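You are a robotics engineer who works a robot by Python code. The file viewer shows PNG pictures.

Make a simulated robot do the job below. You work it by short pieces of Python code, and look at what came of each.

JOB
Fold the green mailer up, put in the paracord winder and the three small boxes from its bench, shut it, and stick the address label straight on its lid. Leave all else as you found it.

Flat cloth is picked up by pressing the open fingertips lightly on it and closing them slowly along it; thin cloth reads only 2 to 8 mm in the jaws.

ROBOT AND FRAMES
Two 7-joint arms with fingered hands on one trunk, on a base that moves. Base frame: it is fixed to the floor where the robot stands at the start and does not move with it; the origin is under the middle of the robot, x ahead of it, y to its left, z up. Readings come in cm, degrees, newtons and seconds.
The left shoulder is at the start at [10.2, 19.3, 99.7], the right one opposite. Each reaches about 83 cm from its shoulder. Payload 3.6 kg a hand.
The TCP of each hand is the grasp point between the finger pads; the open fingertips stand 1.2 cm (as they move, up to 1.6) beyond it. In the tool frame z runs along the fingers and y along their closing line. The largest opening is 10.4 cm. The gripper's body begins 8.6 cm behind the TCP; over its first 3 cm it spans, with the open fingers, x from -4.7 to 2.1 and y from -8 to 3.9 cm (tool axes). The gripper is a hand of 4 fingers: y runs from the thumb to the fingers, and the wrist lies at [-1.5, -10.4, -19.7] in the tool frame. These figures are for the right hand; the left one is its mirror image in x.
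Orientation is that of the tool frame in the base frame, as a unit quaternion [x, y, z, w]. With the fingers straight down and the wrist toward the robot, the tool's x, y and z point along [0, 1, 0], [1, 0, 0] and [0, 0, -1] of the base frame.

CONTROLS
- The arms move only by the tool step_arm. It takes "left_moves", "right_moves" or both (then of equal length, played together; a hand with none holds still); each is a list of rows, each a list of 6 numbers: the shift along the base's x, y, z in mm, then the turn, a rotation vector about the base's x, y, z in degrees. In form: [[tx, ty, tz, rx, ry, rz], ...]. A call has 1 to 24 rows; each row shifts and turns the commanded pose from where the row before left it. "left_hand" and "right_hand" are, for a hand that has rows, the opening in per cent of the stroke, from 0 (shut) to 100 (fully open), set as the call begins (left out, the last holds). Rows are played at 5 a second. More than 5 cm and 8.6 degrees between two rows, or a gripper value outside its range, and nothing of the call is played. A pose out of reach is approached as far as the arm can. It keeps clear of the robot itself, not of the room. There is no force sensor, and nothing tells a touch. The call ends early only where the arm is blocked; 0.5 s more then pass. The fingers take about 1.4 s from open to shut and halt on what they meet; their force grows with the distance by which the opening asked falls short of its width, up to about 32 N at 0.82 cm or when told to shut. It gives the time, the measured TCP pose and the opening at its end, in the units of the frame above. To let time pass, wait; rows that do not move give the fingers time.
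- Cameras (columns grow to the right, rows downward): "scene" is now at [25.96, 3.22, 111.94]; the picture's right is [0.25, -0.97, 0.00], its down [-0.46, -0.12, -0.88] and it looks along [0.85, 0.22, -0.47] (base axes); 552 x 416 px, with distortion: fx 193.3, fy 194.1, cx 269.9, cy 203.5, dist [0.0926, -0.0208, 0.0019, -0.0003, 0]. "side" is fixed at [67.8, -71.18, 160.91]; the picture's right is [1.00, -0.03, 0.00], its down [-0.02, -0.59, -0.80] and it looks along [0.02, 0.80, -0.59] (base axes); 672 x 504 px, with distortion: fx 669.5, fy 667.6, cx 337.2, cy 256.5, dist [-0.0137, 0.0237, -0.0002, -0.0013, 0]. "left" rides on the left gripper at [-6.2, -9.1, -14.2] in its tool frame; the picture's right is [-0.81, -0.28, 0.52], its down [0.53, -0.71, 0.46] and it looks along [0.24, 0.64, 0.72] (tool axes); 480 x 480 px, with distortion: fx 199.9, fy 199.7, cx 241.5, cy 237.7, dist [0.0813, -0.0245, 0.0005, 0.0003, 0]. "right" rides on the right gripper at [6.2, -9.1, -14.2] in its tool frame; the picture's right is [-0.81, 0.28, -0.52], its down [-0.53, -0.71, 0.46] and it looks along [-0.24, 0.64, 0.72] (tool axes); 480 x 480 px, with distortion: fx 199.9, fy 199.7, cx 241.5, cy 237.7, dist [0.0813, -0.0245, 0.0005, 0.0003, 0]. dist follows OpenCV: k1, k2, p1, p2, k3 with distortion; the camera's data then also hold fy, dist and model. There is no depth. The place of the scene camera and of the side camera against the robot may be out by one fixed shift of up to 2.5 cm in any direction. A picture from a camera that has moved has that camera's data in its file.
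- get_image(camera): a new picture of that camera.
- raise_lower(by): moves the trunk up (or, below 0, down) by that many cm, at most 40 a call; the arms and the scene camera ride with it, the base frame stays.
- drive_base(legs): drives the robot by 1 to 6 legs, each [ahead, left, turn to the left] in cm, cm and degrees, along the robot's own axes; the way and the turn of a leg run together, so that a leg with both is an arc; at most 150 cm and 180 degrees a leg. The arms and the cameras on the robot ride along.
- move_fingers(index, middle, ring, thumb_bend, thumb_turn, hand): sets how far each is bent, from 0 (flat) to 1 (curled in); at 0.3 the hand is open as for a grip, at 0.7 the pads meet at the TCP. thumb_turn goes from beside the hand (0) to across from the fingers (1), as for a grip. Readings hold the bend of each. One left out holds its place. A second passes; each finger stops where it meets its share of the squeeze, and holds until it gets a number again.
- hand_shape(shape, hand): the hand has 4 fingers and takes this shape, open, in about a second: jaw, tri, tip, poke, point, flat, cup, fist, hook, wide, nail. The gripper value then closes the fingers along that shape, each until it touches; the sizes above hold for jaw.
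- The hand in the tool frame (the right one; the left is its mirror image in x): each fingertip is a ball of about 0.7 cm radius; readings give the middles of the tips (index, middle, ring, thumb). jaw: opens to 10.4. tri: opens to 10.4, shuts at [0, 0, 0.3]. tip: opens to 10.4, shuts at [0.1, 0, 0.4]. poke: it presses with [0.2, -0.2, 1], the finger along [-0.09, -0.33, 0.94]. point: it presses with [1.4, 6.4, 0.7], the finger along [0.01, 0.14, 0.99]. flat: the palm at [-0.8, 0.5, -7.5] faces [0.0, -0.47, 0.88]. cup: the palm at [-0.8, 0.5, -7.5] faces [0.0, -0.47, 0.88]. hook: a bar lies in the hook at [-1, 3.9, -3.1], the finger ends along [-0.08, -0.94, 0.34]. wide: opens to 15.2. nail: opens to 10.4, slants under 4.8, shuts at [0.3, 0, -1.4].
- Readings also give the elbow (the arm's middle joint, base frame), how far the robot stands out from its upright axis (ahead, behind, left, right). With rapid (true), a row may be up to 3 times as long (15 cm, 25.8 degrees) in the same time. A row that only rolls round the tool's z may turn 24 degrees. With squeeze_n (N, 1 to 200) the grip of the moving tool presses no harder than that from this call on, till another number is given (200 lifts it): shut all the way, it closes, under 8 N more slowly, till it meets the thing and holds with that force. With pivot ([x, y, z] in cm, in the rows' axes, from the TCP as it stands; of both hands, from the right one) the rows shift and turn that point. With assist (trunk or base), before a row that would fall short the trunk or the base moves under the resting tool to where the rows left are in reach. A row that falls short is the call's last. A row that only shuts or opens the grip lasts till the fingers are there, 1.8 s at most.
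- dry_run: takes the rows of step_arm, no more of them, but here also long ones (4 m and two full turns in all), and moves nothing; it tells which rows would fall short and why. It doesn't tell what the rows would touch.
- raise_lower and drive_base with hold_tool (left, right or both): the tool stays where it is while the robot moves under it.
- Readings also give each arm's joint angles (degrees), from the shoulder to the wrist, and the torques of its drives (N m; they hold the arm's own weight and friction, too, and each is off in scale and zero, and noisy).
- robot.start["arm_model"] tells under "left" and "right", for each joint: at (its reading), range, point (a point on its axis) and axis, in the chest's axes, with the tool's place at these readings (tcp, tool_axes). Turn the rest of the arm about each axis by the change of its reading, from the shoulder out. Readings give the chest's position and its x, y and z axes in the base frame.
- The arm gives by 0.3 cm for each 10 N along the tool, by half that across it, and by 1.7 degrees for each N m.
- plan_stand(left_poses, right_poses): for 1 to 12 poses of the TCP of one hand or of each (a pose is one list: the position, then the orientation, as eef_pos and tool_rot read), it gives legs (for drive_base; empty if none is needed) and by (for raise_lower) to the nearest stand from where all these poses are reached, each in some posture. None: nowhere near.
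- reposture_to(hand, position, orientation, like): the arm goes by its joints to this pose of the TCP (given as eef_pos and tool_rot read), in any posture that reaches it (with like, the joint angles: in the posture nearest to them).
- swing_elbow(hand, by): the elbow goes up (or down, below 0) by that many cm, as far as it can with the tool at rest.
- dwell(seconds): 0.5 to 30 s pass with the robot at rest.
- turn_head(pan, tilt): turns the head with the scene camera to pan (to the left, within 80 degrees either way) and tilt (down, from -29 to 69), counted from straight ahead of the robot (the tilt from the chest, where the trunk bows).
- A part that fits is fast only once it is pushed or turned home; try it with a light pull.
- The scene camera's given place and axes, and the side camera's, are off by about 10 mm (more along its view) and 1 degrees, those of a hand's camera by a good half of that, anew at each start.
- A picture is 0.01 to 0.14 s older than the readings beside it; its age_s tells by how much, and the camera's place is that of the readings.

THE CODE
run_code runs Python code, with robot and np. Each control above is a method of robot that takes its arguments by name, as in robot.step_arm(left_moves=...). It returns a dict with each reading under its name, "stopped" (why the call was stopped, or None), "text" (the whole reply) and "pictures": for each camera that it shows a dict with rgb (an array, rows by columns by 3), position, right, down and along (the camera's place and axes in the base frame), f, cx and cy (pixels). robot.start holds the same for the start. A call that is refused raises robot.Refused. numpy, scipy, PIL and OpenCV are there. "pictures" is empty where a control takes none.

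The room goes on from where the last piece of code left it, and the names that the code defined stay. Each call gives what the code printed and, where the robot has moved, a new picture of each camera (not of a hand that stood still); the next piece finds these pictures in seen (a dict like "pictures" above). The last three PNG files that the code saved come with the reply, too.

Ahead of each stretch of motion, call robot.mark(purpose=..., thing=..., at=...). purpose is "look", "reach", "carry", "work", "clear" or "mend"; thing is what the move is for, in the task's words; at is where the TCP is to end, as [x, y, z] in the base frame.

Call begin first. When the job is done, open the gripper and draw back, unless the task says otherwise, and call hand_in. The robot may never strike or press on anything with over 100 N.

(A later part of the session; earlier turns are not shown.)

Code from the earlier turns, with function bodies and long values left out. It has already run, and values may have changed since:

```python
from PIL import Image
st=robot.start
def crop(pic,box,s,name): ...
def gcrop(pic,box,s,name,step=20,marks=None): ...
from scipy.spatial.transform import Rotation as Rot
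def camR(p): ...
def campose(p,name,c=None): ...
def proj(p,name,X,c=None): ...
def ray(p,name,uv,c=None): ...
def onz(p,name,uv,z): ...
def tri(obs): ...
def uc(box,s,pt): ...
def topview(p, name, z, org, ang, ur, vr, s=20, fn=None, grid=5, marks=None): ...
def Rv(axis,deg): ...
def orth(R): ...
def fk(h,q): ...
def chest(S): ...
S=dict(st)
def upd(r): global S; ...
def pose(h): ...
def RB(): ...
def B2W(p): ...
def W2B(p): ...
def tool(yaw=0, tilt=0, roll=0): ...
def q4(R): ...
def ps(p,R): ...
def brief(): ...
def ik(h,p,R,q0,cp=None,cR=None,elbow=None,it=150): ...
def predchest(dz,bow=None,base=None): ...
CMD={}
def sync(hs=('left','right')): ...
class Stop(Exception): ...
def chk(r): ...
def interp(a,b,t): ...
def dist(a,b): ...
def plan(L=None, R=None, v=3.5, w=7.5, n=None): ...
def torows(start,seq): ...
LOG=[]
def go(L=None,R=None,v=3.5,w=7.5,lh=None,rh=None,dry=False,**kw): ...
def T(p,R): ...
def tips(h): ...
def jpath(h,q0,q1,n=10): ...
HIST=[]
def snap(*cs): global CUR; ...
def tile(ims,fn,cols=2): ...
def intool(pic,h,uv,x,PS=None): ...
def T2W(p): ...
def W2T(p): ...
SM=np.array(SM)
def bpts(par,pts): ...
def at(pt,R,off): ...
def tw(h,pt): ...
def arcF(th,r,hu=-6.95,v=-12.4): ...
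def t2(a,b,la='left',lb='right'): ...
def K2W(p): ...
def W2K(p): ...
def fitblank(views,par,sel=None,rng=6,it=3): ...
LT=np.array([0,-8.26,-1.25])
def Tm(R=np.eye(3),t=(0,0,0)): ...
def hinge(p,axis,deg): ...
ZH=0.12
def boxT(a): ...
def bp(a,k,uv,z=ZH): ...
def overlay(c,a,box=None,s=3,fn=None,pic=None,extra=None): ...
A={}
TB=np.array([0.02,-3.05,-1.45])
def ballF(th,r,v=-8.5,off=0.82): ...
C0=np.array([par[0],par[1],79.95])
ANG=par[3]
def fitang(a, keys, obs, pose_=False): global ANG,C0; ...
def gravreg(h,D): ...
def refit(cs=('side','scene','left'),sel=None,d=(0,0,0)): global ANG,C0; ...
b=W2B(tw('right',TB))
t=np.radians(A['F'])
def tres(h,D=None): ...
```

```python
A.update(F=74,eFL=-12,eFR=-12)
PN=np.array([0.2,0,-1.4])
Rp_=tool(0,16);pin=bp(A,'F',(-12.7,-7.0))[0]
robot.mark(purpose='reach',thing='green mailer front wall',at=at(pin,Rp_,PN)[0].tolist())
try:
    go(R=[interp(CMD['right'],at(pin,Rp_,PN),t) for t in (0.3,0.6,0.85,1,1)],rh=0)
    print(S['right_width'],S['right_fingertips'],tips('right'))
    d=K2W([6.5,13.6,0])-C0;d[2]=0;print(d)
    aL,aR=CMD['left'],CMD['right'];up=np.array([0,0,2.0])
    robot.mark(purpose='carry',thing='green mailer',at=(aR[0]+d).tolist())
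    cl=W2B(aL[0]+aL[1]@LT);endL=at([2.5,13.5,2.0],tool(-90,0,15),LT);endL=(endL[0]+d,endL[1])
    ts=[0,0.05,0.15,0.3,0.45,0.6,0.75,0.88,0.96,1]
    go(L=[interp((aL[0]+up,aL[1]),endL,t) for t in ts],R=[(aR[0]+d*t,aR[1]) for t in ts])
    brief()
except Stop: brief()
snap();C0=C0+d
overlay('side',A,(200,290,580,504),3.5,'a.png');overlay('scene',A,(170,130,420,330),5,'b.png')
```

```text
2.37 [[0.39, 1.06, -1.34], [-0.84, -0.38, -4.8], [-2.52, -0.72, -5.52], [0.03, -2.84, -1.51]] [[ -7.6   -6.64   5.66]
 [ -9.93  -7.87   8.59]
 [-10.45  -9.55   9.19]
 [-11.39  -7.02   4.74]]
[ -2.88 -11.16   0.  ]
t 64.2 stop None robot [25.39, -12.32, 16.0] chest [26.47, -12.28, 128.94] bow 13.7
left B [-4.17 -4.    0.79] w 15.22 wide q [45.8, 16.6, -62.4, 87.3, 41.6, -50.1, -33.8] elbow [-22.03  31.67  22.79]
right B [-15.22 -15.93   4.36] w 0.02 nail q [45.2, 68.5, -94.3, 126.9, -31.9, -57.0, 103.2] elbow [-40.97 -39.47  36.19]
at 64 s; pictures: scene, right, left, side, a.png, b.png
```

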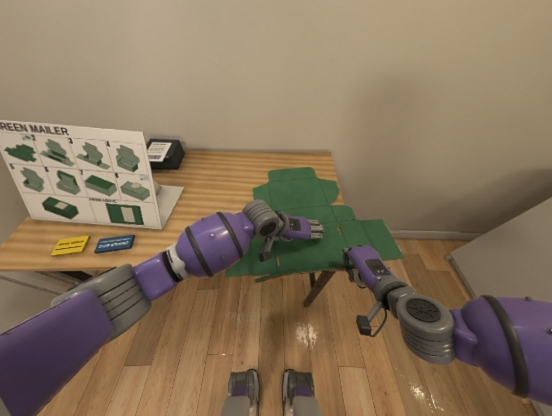

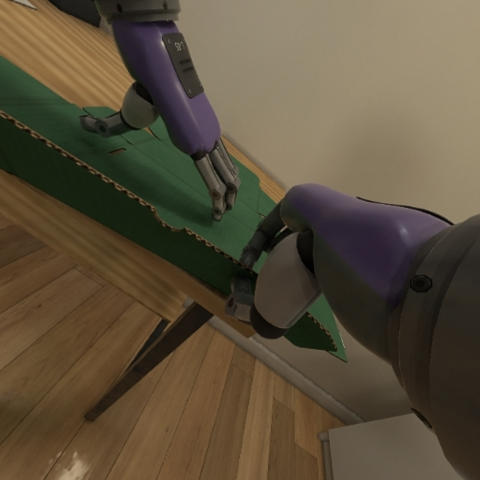

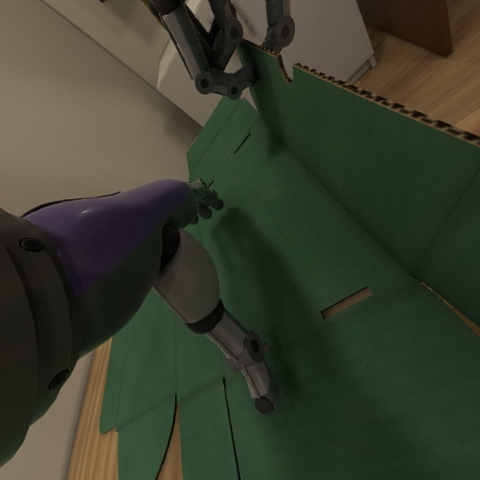

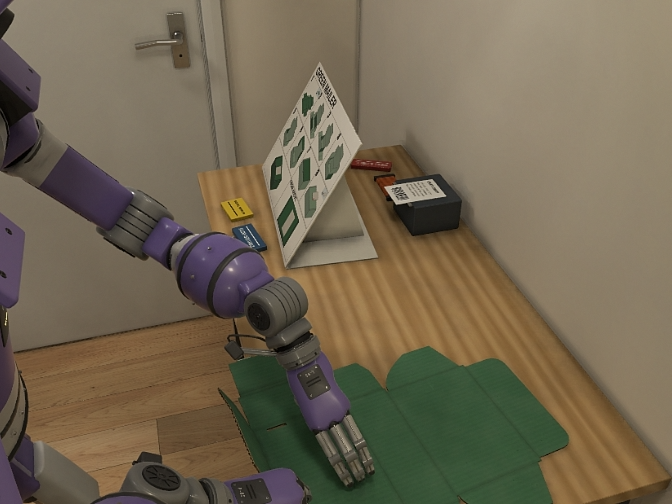

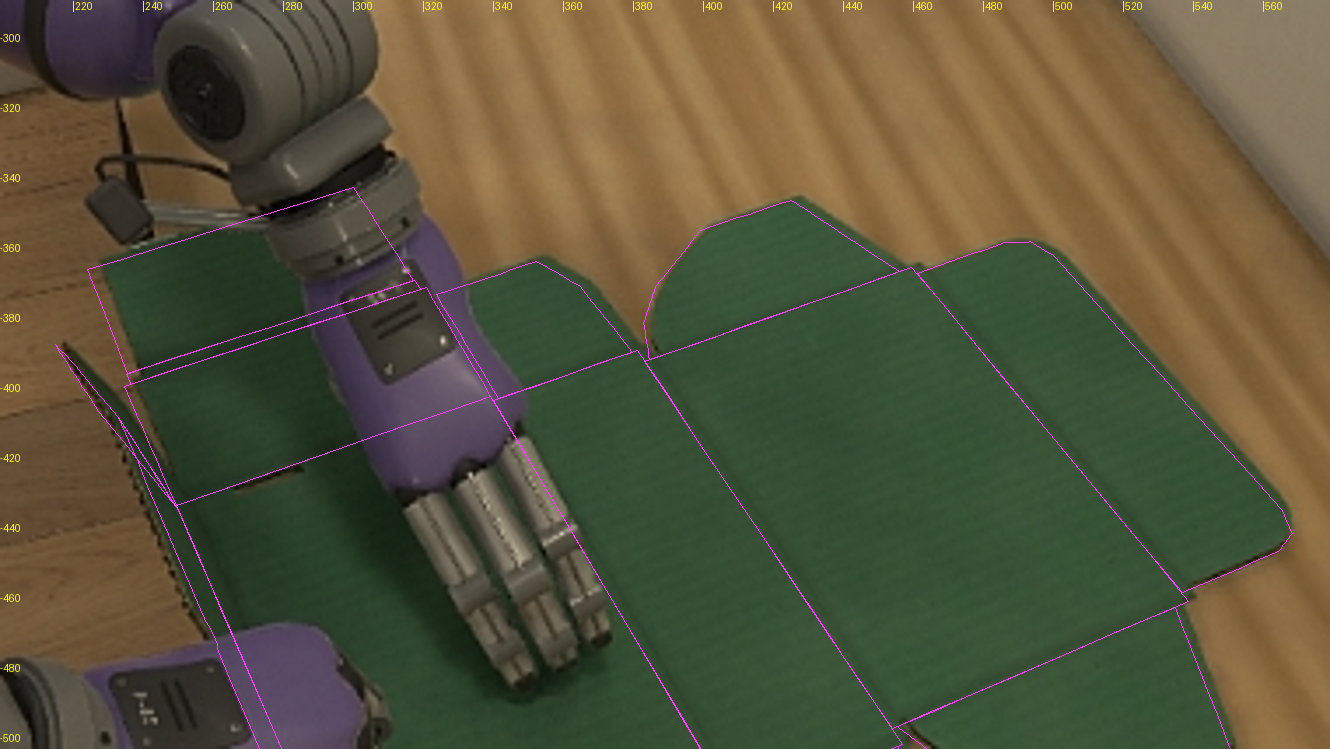

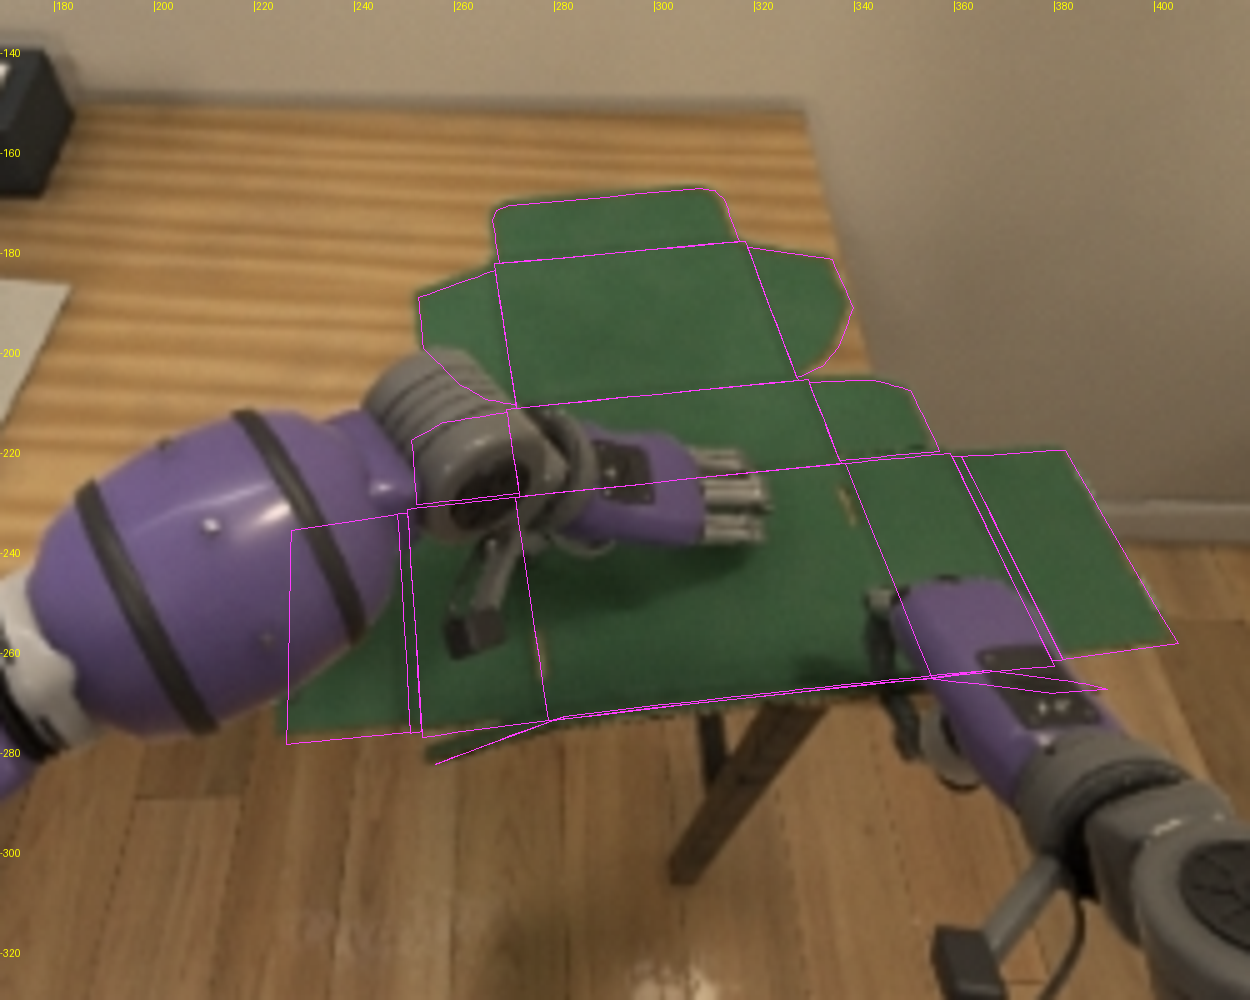

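```python
refit(cs=('side','scene','left'),sel=SM[:,0]>6.5,d=(0.4,0.4,0))
def leg_to(xy,hd):
    x,y,h0=S['robot x, y, heading'];d=np.r_[np.array(xy[:2])-[x,y],0]
    th=hd-h0;b=d@Rv([0,0,1],h0+th/2);k=1 if abs(th)<1e-3 else np.radians(th/2)/np.sin(np.radians(th/2))
    return [round(float(b[0]*k),1),round(float(b[1]*k),1),round(float(th),1)]
lg=leg_to(B2W([-43,0,0]),ANG);print(lg)
robot.mark(purpose='reach',thing='green mailer back ear',at=B2W([11,-14,0]).tolist())
try:
    chk(robot.drive_base(legs=[lg],hold_tool='both'));brief()
    chk(robot.raise_lower(by=-9,hold_tool='both'));brief()
except Stop: brief()
print(W2B(CMD['left'][0]),W2B(CMD['right'][0]),S['head pan, tilt'],S['stands out'])
```

```text
fit [ 67.98 -13.45  79.85  22.5 ] 0.21 [67, 86, 27]
K [ 7.05 14.1   0.05] 22.496592712467596
[-3.1, -17.6, 6.5]
t 68.5 stop None robot [28.41, -30.06, 22.5] chest [29.19, -29.68, 128.82] bow 13.1
left B [2.15 4.84 0.81] w 15.22 wide q [48.8, 32.3, -59.5, 85.8, 69.2, -47.9, -60.9] elbow [-22.81  33.7   26.24]
right B [-8.83 -7.64  4.15] w 0.02 nail q [45.3, 40.0, -92.0, 122.8, -23.7, -83.4, 93.9] elbow [-27.1  -37.7   26.14]
t 70.4 stop None robot [28.42, -30.06, 22.5] chest [32.49, -28.42, 120.56] bow 23.6
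left B [2.3  4.85 0.94] w 15.22 wide q [59.4, 39.1, -53.8, 107.3, 63.7, -58.4, -45.8] elbow [-20.63  36.66  19.08]
right B [-8.76 -7.59  4.37] w 0.02 nail q [54.4, 41.4, -86.3, 142.0, -22.5, -97.9, 83.1] elbow [-24.57 -38.05  17.55]
[2.18 4.84 0.79] [-9.04 -7.67  3.87] [0.0, 52.0] [48.3, 26.0, 44.7, 44.0]
at 70 s; pictures: scene, side
```

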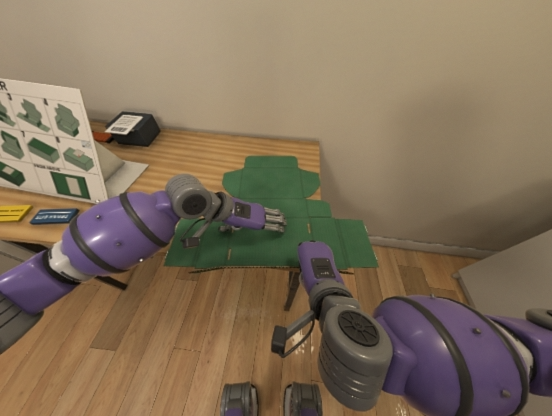

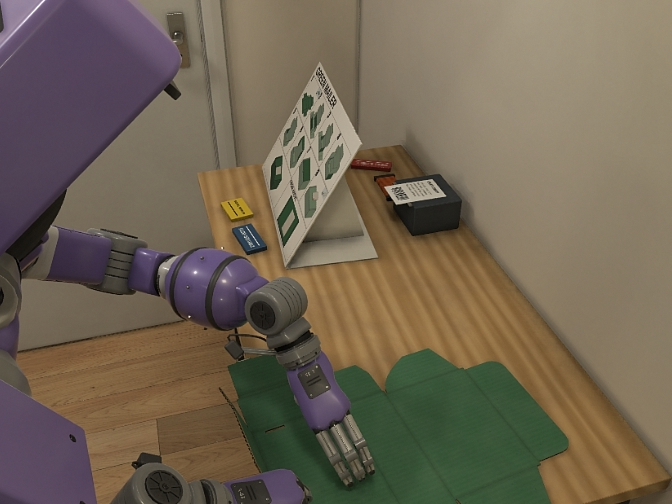

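```python
sync()
def ballE(th,r,off=0.85,u=11.0):
    t=np.radians(th);return [u,-11.2-r*np.cos(t)-off*np.sin(t),ZH+r*np.sin(t)-off*np.cos(t)]
RL=tool(-90,0,15)
Lp=[at([2.2,13.5,0.0],RL,LT)]
a=CMD['right']
pre=[(a[0]+[0,0,2.5],a[1]),T([-7.5,-9,9.5],tool(8,16)),T([0,-15,9.5],tool(38,20)),at([9.5,-20.5,3],tool(66,28),TB),at([11,-20,-1.2],tool(72,32),TB),at([11,-17.2,-1.2],tool(72,32),TB)]
arc=[at(ballE(t,r,o),tool(72+t/22,ti),TB) for t,r,o,ti in [(8,6.05,.85,31),(25,6,.85,28),(45,5.9,.85,24),(65,5.8,.85,20),(85,5.7,.9,16),(105,5.6,1.0,13),(125,5.5,1.15,11),(145,5.5,1.2,10),(162,5.5,1.2,10),(174,5.5,1.2,10)]]
go(R=pre+arc,dry=True)
robot.mark(purpose='clear',thing='green mailer front wall',at=pre[1][0].tolist())
try:
    go(L=Lp,v=1.0)
    go(R=[CMD['right']],rh=44);print(S['right_width'])
    robot.mark(purpose='reach',thing='green mailer back ear',at=pre[-1][0].tolist())
    go(R=pre[:5],v=[2.5,4,4,4,2.5]);brief()
except Stop: brief()
snap();refit(cs=('side','scene'),sel=SM[:,0]>6.5);print(tips('left'),tips('right'))
overlay('right',A,None,2,'b.png',extra=B2W([ballE(0,6.0)]))
```

```text
dry 24 right hand would fall short: row 1, 2 (row 1: joint 4 at its end (1 is at the shoulder); short by 1.4 cm and 0.0 degrees; another posture of the arm reaches the last pose; with assist the robot looks for a place from which the rows are in reach)
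right fingertips at the last pose, as now bent (base frame): [[79.1, -11.9, 82.3], [80.7, -12.6, 86.5], [82.4, -12.4, 87.3], [79.6, -13.0, 82.0]]
4.58
t 74.1 stop None robot [28.41, -30.06, 22.5] chest [32.43, -28.49, 120.51] bow 23.6
left B [ 2.37  4.98 -0.51] w 15.19 wide q [58.2, 38.9, -54.0, 104.9, 64.1, -56.1, -48.3] elbow [-21.19  36.53  19.12]
right B [-8.82 -7.59  5.37] w 4.58 nail q [54.8, 41.1, -85.4, 143.4, -21.4, -99.5, 81.9] elbow [-24.29 -38.22  17.84]
fit [ 67.65 -13.94  79.91  22.07] 0.18 [66, 86]
K [ 6.61 13.71  0.05] 22.06735358757449
[[ 1.84 -3.01  0.95]
 [ 3.65 -2.89  1.09]
 [ 5.19 -3.01  2.02]
 [ 2.28 13.8   0.94]] [[ -5.76  -7.19   7.59]
 [ -9.91  -8.22   9.73]
 [-10.54  -9.91  10.54]
 [-11.69  -7.38   5.92]]
at 74 s; pictures: scene, right, left, side, b.png
```

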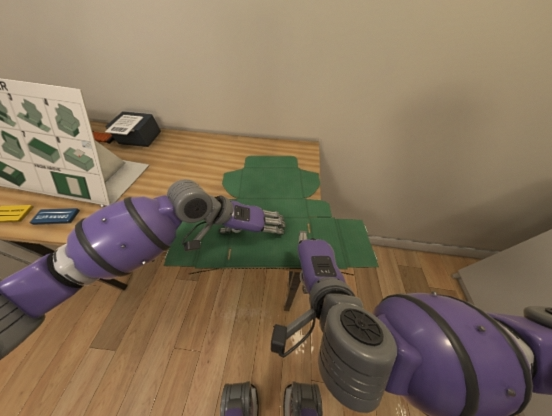

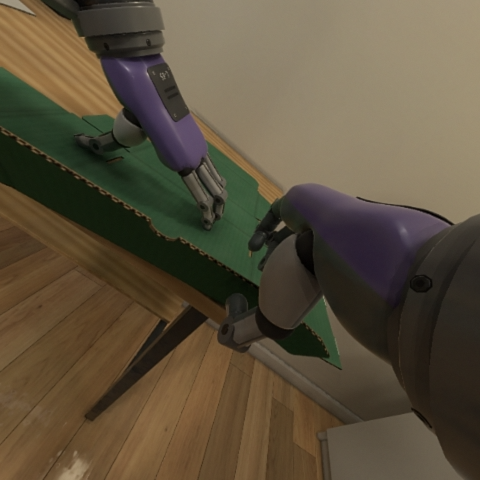

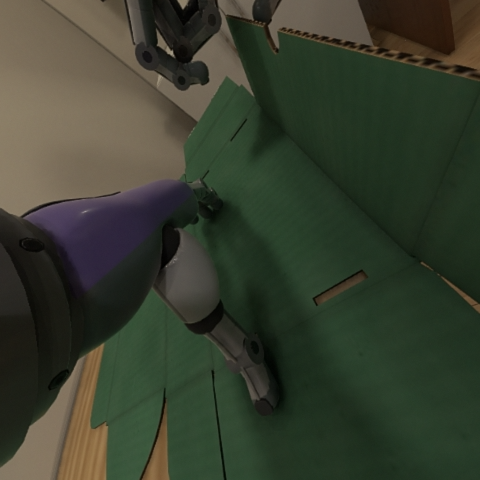

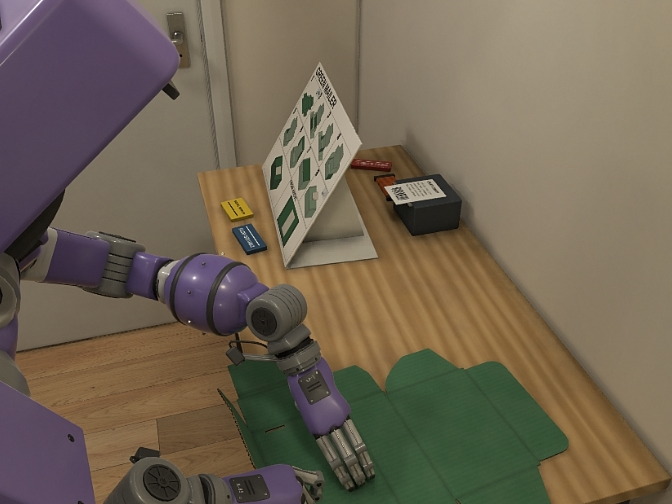

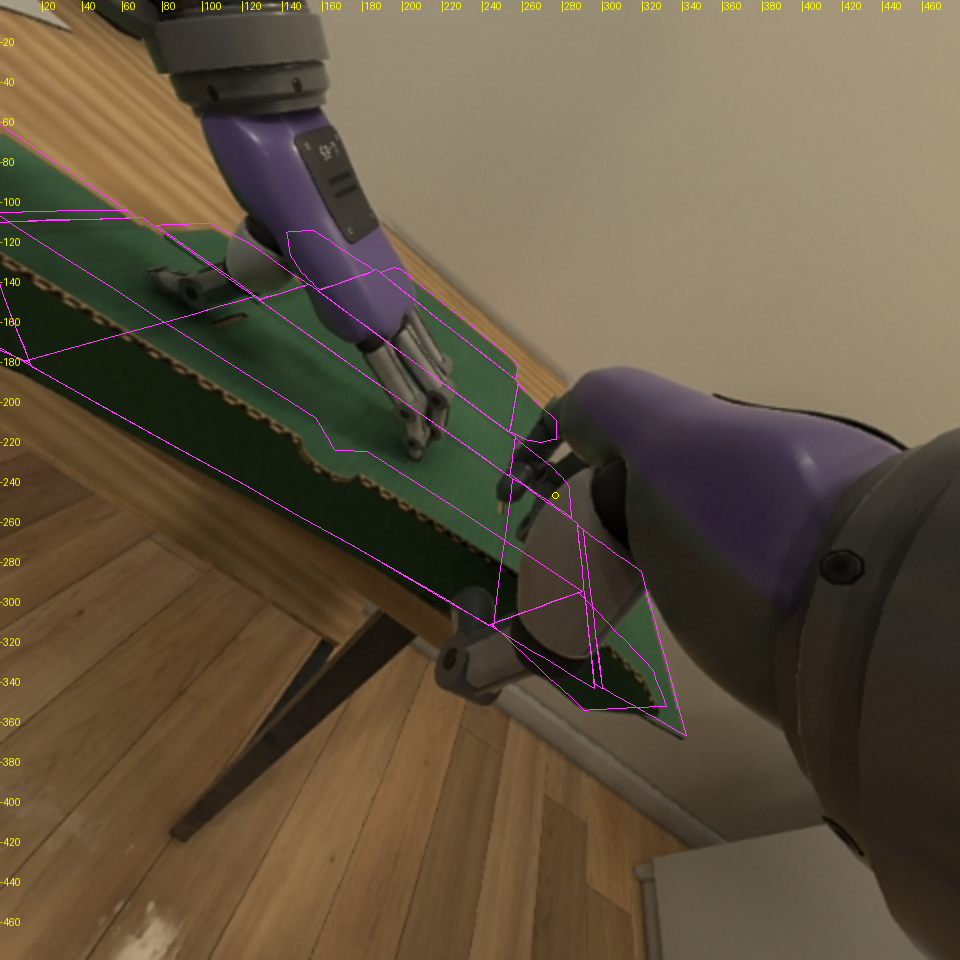

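```python
print(LOG[-1]['text'].split('head pan')[-1], LOG[-1]['stopped'], LOG[-1]['text'][:200])
print([k for k in LOG[-1] if k not in st])
fitang(A,['F'],[('right','F',(-14.6,1),(148,219)),('right','F',(-14.6,-1),(178,239))])
fitang(A,['F'],[('left','F',(-14.6,1),(279,32)),('left','F',(-14.6,-1),(265,24))])
overlay('side',A,(200,340,400,504),6,'a.png');overlay('left',A,None,2,'c.png')
```

```text
, tilt: [0.0, 52.0] None t: 74.1
left_eef_pos: [68.26, -7.94, 79.44]
left_tool_rot: [0.972, 0.196, 0.13, -0.02]
left_width: 15.19
left_shape: wide
left_bend: [0.14, 0.16, 0.12, 0.0, 1.0]
left_fingertips: [[-0.68, 8.35, -1.59]
['right hand out of reach, approached as far as the arm can', "right joints allow a turn about the tool's z of"]
{'F': np.float64(65.4)} [] res [-0.2  0.5 -2.6 -2.5]
{'F': np.float64(70.7)} [] res [-5.4 -8.2 -4.2 -3. ]
at 74 s; pictures: a.png, c.png
```

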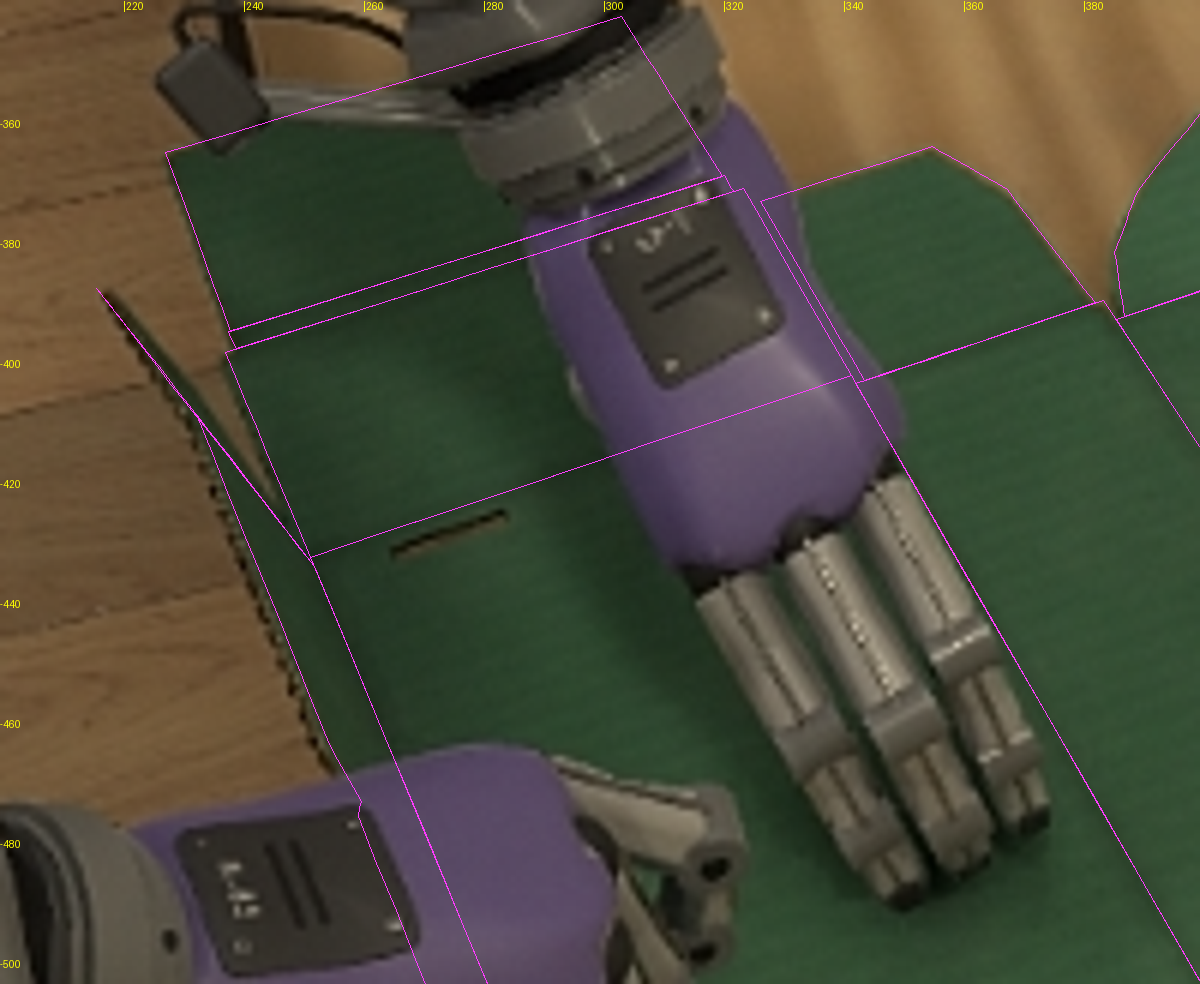

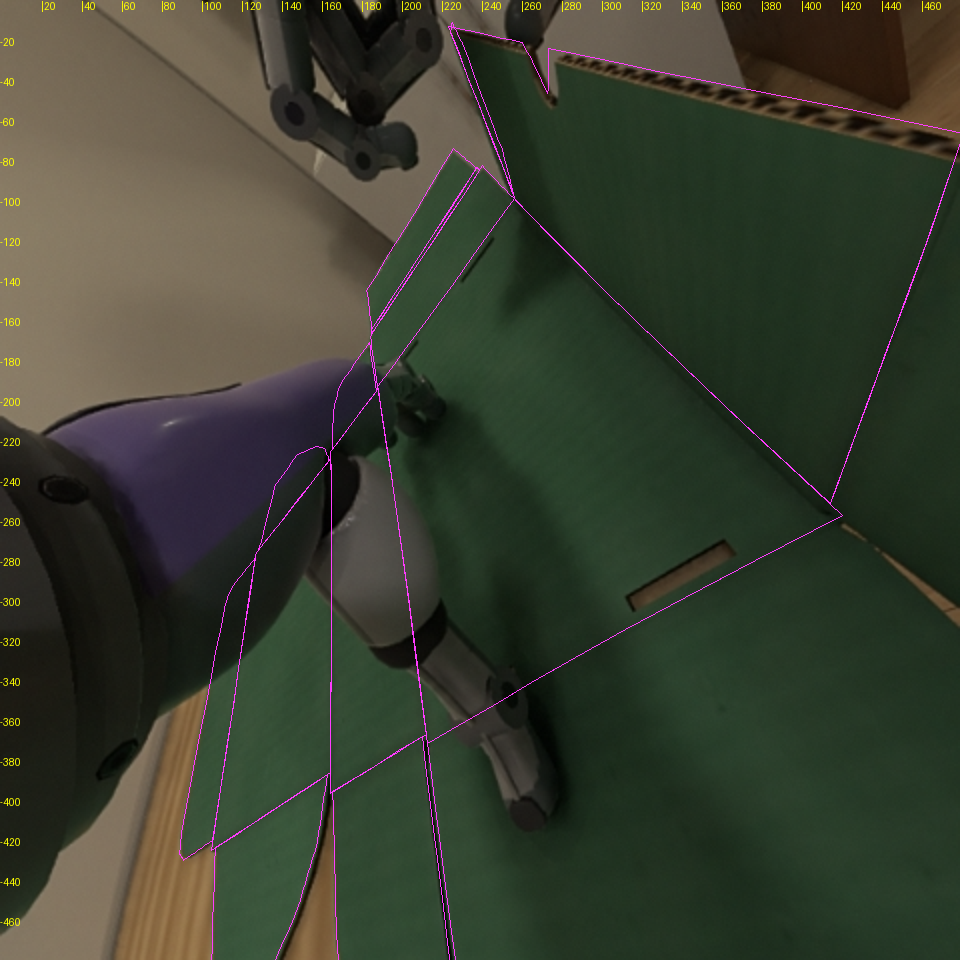

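```python
def chk(r):
    upd(r)
    odd=[k for k in r if k not in st and ('reach' in k or 'short' in k or 'block' in k)]
    if r.get('stopped') or odd or 'cut short' in r['text']:
        print('!!',r.get('stopped'),[(k,r[k]) for k in r if k not in st]); sync([h for h in ('left','right') if r.get('stopped') or any(h in k for k in odd)]); raise Stop()
    return r
A['F']=67
sync(['right'])
def dryok(**k):
    r=go(dry=True,**k);return 'every row is in reach' in r['text']
pre=[at([-11.5,-7.6,8.9],tool(0,-6),TB),at([-5,-12,9.3],tool(22,2),TB),at([4,-18,7],tool(50,16),TB),at([10,-20.5,2.5],tool(68,28),TB),at([11,-20,-1.2],tool(72,32),TB),at([11,-17.2,-1.2],tool(72,32),TB)]
arc=[at(ballE(t,r,o),tool(72+t/22,ti),TB) for t,r,o,ti in [(8,6.05,.85,31),(25,6,.85,28),(45,5.9,.85,24),(65,5.8,.85,20),(85,5.7,.9,16),(105,5.6,1.0,13),(125,5.5,1.15,11),(145,5.5,1.2,10),(162,5.5,1.2,10),(174,5.5,1.2,10)]]
if dryok(R=pre[:5]):
  try:
    go(R=pre[:5],v=[2.5,4,4,4,2.5]);brief()
  except Stop: brief()
snap();print(tips('right'))
overlay('right',A,None,2,'b.png',extra=B2W([ballE(0,6.0)]))
```

```text
dry 17 right hand would fall short: row 1, 2, 3 (row 1: joint 4 at its end (1 is at the shoulder); short by 0.6 cm and 7.0 degrees; another posture of the arm reaches the last pose; with assist the robot looks for a place from which the rows are in reach)
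right fingertips at the last pose, as now bent (base frame): [[84.9, -23.1, 81.9], [86.1, -27.7, 82.9], [87.9, -28.3, 83.5], [85.3, -28.3, 78.8]]
[[ -5.76  -7.19   7.59]
 [ -9.91  -8.22   9.73]
 [-10.54  -9.91  10.54]
 [-11.69  -7.38   5.92]]
at 74 s; pictures: scene, side, b.png
```

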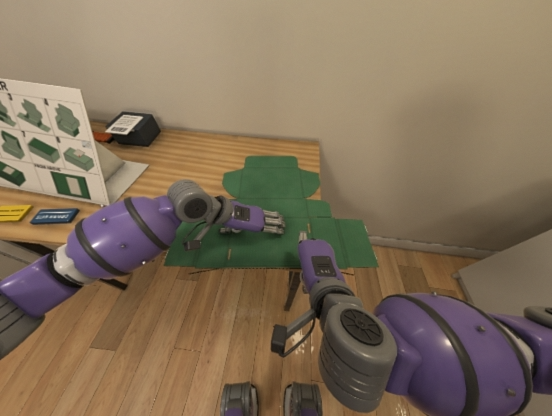

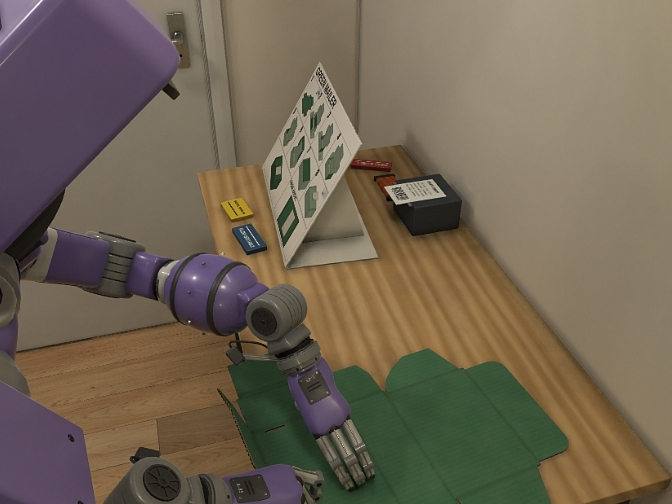

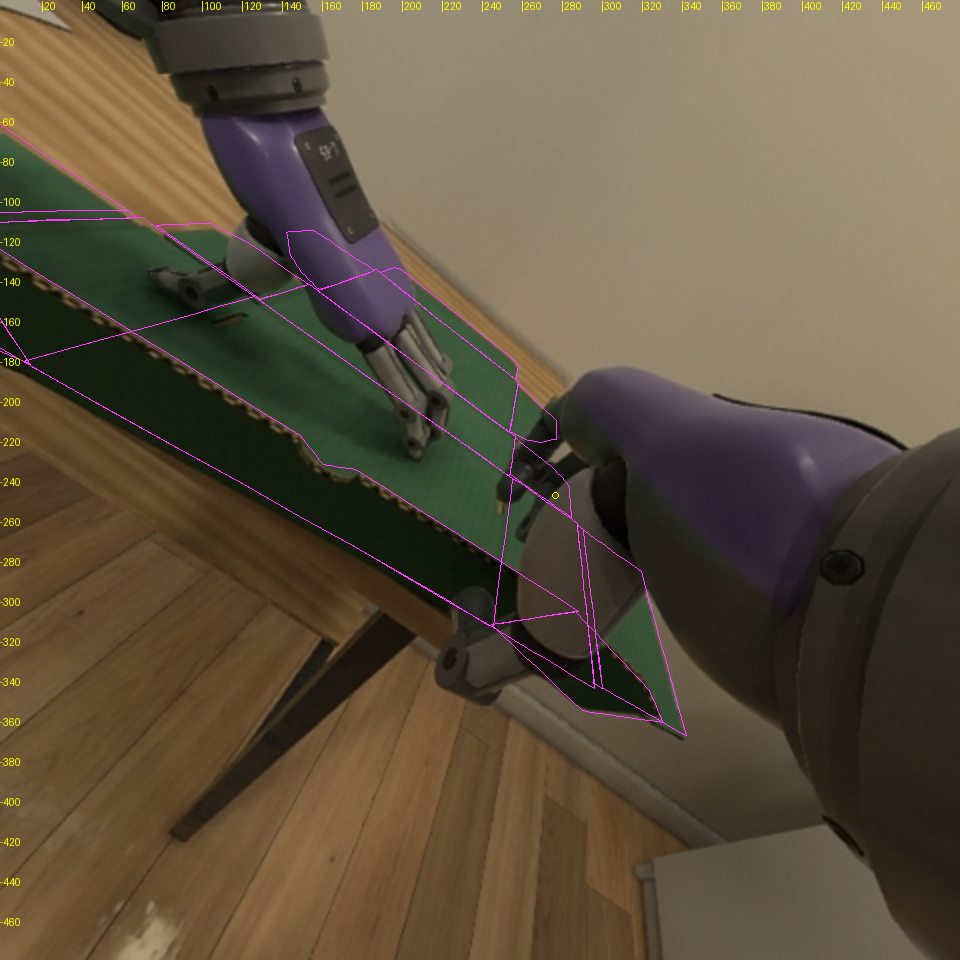

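```python
def simq(h,seq,show=True,q=None):
    q=np.array(S[h+'_joint angles']) if q is None else q;out=[]
    for p,R in seq:
        q,e,E,Wr=ik(h,p,R,q);out.append(q)
        if show: print(q.round(0),round(e,2),'el',W2B(E).round(0),'wr',W2B(Wr).round(0))
    return out
pre=[at([-10,-7.4,6.0],tool(0,14),TB),at([-8.8,-7.4,6.9],tool(0,10),TB),at([-7.6,-7.6,8.0],tool(0,6),TB),at([-6,-8,8.8],tool(2,5),TB),at([-1,-12,8.5],tool(20,6),TB),at([6,-18,6.5],tool(50,16),TB),at([10,-20.5,2.5],tool(68,28),TB),at([11,-20,-1.2],tool(72,32),TB)]
simq('right',pre)
dryok(R=pre)
```

```text
[ 57.  41. -82. 142. -14. -99.  81.] 0.0 el [-23. -38.  18.] wr [-22.  -9.  22.]
[ 60.  40. -77. 141.  -5. -99.  80.] 0.0 el [-21. -37.  19.] wr [-19.  -9.  24.]
[  62.   40.  -73.  140.    5. -100.   78.] 0.0 el [-20. -37.  20.] wr [-17.  -9.  25.]
[ 65.  41. -70. 138.  10. -97.  75.] 0.0 el [-20. -38.  21.] wr [-15. -10.  26.]
[ 69.  53. -67. 130.  25. -68.  56.] 0.0 el [-21. -43.  25.] wr [ -9. -17.  26.]
[ 66.  60. -59. 106.  77. -31. -16.] 0.0 el [-24. -45.  27.] wr [ -1. -28.  22.]
[ 55.  43. -35.  75. 114. -55. -79.] 0.0 el [-22. -40.  20.] wr [  6. -35.  15.]
[ 57.  35. -33.  59. 118. -64. -94.] 0.0 el [-20. -36.  18.] wr [  8. -36.  10.]
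dry 17 every row is in reach
right fingertips at the last pose, as now bent (base frame): [[84.9, -23.2, 81.9], [86.1, -27.7, 82.9], [87.9, -28.3, 83.5], [85.3, -28.4, 78.8]]
at 74 s; pictures: scene, side
```

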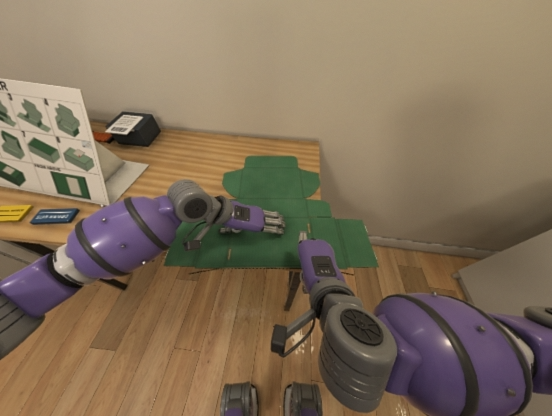

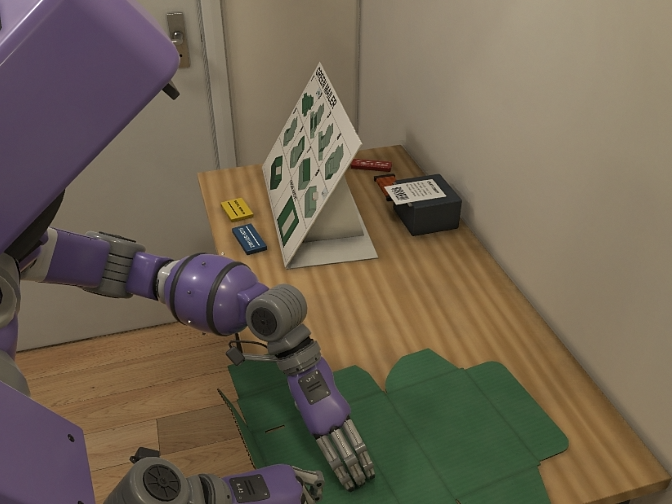

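```python
robot.mark(purpose='reach',thing='green mailer back ear',at=pre[-1][0].tolist())
try:
    go(R=pre,v=[2,2,2,2,4,4,4,2.5]);brief()
except Stop: brief()
snap();print(tips('right'));A['F']=73
overlay('right',A,None,2,'b.png',extra=B2W([ballE(0,6.0)]));overlay('left',A,None,2,'c.png')
```

```text
t 78.0 stop None robot [28.41, -30.06, 22.5] chest [32.48, -28.41, 120.37] bow 23.8
left B [ 2.86  5.11 -0.58] w 15.19 wide q [58.5, 39.0, -53.8, 105.3, 64.3, -56.3, -48.2] elbow [-21.07  36.85  18.9 ]
right B [ 11.93 -16.66  -0.84] w 4.59 nail q [65.0, 42.0, -54.4, 60.2, 137.3, -56.0, -100.0] elbow [-19.04 -38.76  21.4 ]
[[ 12.41 -14.89   1.97]
 [ 11.89 -19.55   2.92]
 [ 13.22 -20.89   3.52]
 [ 10.86 -19.92  -1.23]]
at 78 s; pictures: scene, right, side, b.png, c.png
```

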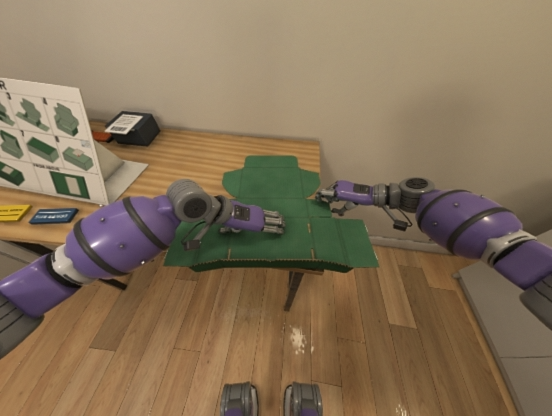

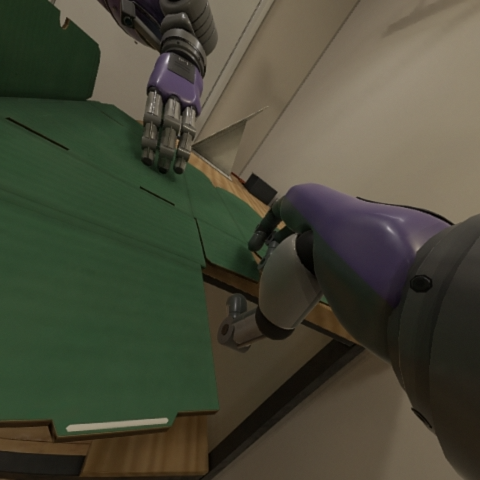

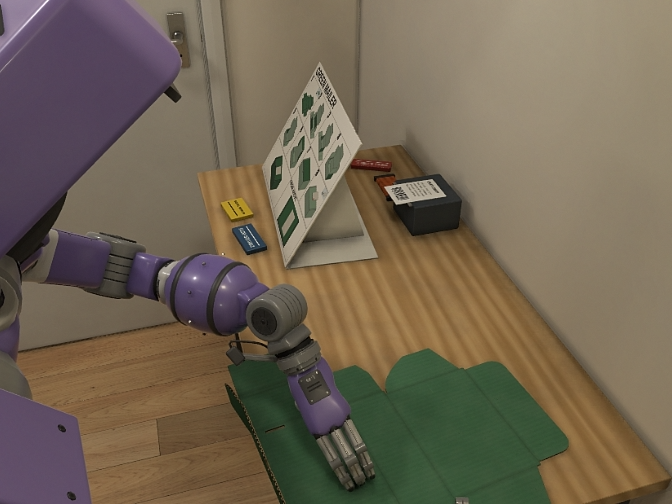

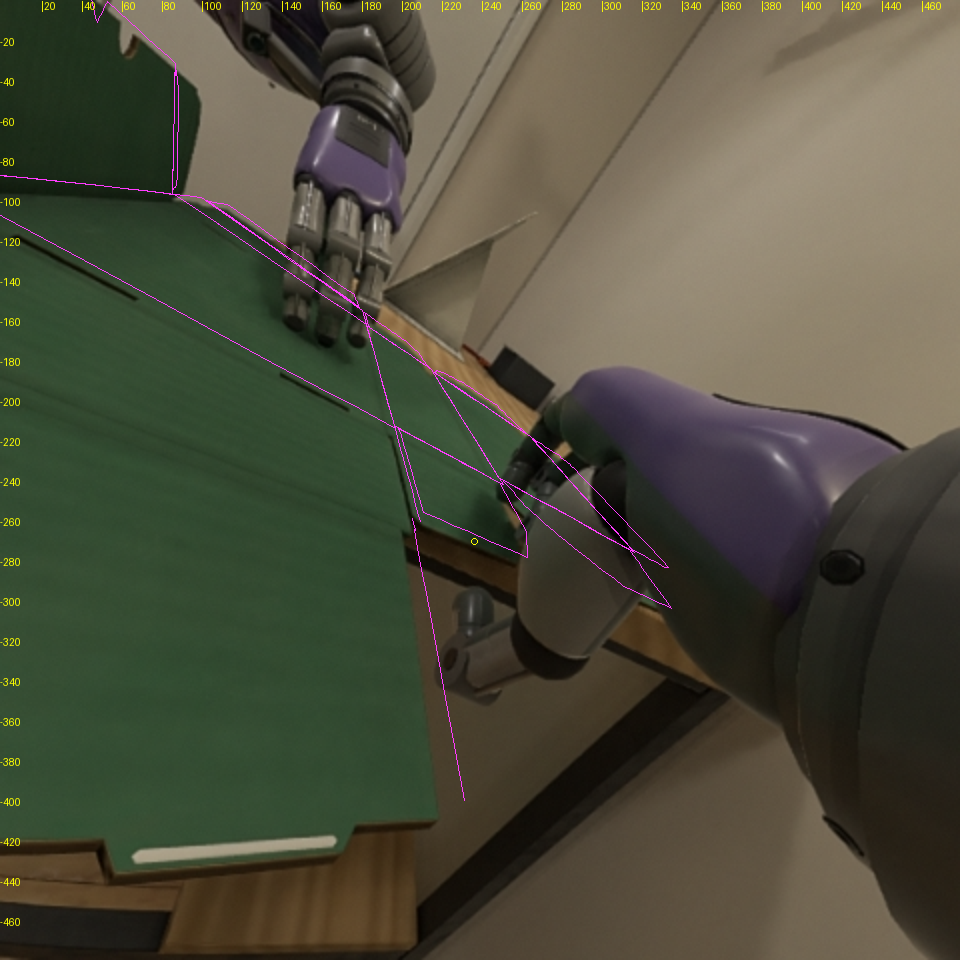

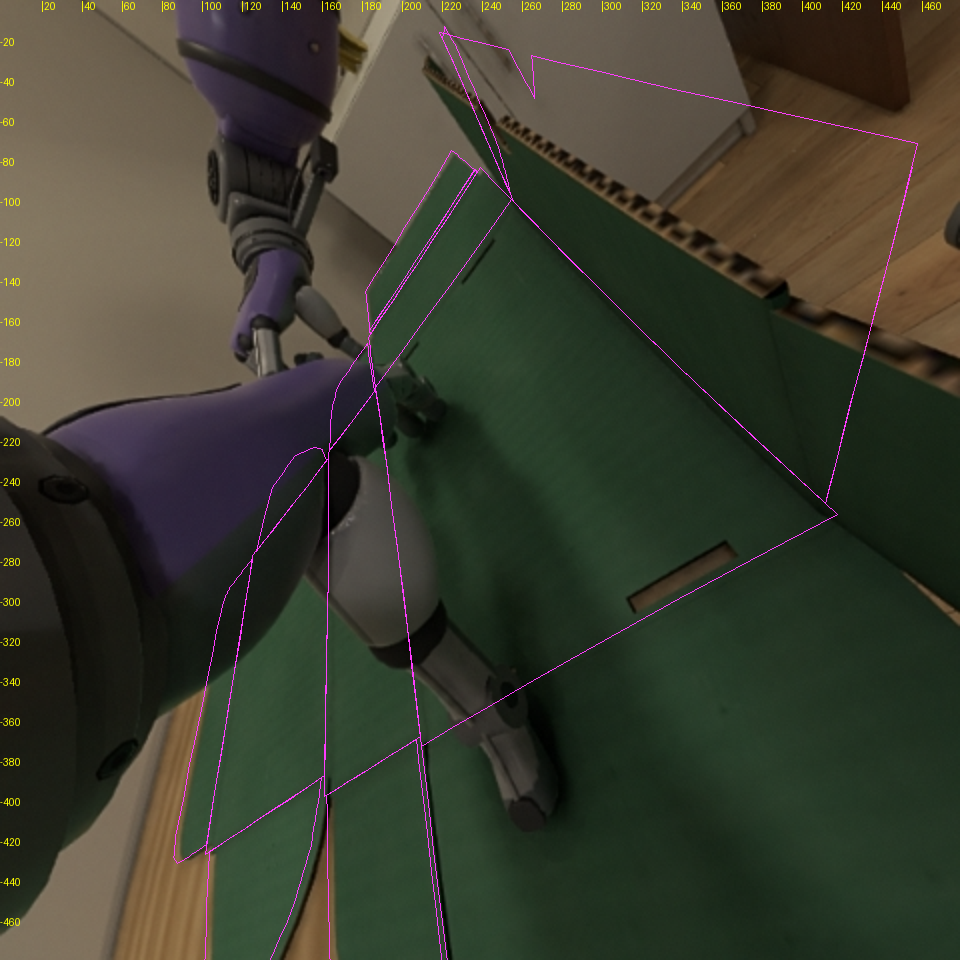

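```python
fitang(A,['F'],[('left','F',(-14.6,11.2),(388,145)),('left','F',(-14.6,1),(250,61))])
fitang(A,['F'],[('side','F',((-14.6,-11),(-14.6,11)),(262,463)),('side','F',((-14.6,-11),(-14.6,11)),(270,484))])
sv=(C0.copy(),ANG,CUR)
ims=[]
for t,c,an,F in [(46.2,(69.32,-3.21),18.73,62),(47.5,(69.32,-3.21),18.73,54),(53,(69.84,-3.09),20.28,72),(60,(70.46,-2.91),22.85,74),(74.1,(67.65,-13.94),22.07,67)]:
    D,pics=min(HIST,key=lambda h:abs(h[0]['t']-t));C0=np.array([*c,79.95]);ANG=an
    p=np.array(D['right_eef_pos']);R=Rot.from_quat(D['right_tool_rot']).as_matrix()
    E=(B2W(bp({'F':F},'F',[(-14.6,-11),(-14.6,0)]))-p)@R
    print(D['t'],[(E[0]+(E[1]-E[0])*(x-E[0,0])/(E[1,0]-E[0,0])).round(2) for x in (-2.6,-1,0)],D['right_fingertips'],D['right_bend'])
    uv=proj(pics['left'],'left',p+R@np.array([0,-0.5,-3]))[0].astype(int)
    ims.append(Image.fromarray(pics['left']['rgb']).crop((uv[0]-60,uv[1]-50,uv[0]+70,uv[1]+70)).resize((520,480),Image.BICUBIC).point(lambda x:min(255,int(x*1.8))))
C0,ANG,CUR=sv
tile(ims,'a.png',3)
gcrop(CUR['side'],(200,340,400,504),6,'b.png')
```

```text
{'F': np.float64(84.2)} [] res [-12.6 -14.1  -7.2  -8.7]
{'F': np.float64(77.9)} [] res [ 0.3 -0.3]
46.2 [array([-2.6 , -3.17, -2.83]), array([-1.  , -2.68, -2.7 ]), array([-0.  , -2.37, -2.61])] [[0.07, 3.05, -1.39], [-0.91, -0.39, -4.73], [-2.52, -0.72, -5.52], [0.08, -2.99, -1.56]] [0.62, 0.93, 0.95, 0.4, 1.0]
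47.5 [array([-2.6 , -1.72, -3.95]), array([-1.  , -1.23, -3.79]), array([ 0.  , -0.92, -3.68])] [[0.07, 3.05, -1.39], [-0.91, -0.39, -4.73], [-2.52, -0.72, -5.52], [0.11, -3.16, -1.47]] [0.62, 0.93, 0.95, 0.39, 1.0]
52.7 [array([-2.6 , -2.9 , -2.87]), array([-1.  , -2.63, -2.82]), array([ 0.  , -2.45, -2.8 ])] [[0.07, 3.05, -1.39], [-0.91, -0.39, -4.73], [-2.52, -0.72, -5.52], [0.07, -2.97, -1.57]] [0.62, 0.93, 0.95, 0.4, 1.0]
60.4 [array([-2.6 , -1.06, -3.07]), array([-1.  , -0.84, -3.02]), array([ 0.  , -0.7 , -2.99])] [[0.07, 3.05, -1.39], [-0.91, -0.39, -4.73], [-2.52, -0.72, -5.52], [0.16, -2.97, -1.46]] [0.62, 0.93, 0.95, 0.4, 1.0]
74.1 [array([-2.6 , -1.51, -1.89]), array([-1.  , -1.48, -1.88]), array([ 0.  , -1.46, -1.87])] [[0.09, 3.05, -1.41], [-0.85, -0.34, -4.65], [-2.53, -0.75, -5.62], [0.01, -3.11, -1.49]] [0.61, 0.93, 0.95, 0.39, 1.0]
at 78 s; pictures: a.png, b.png
```

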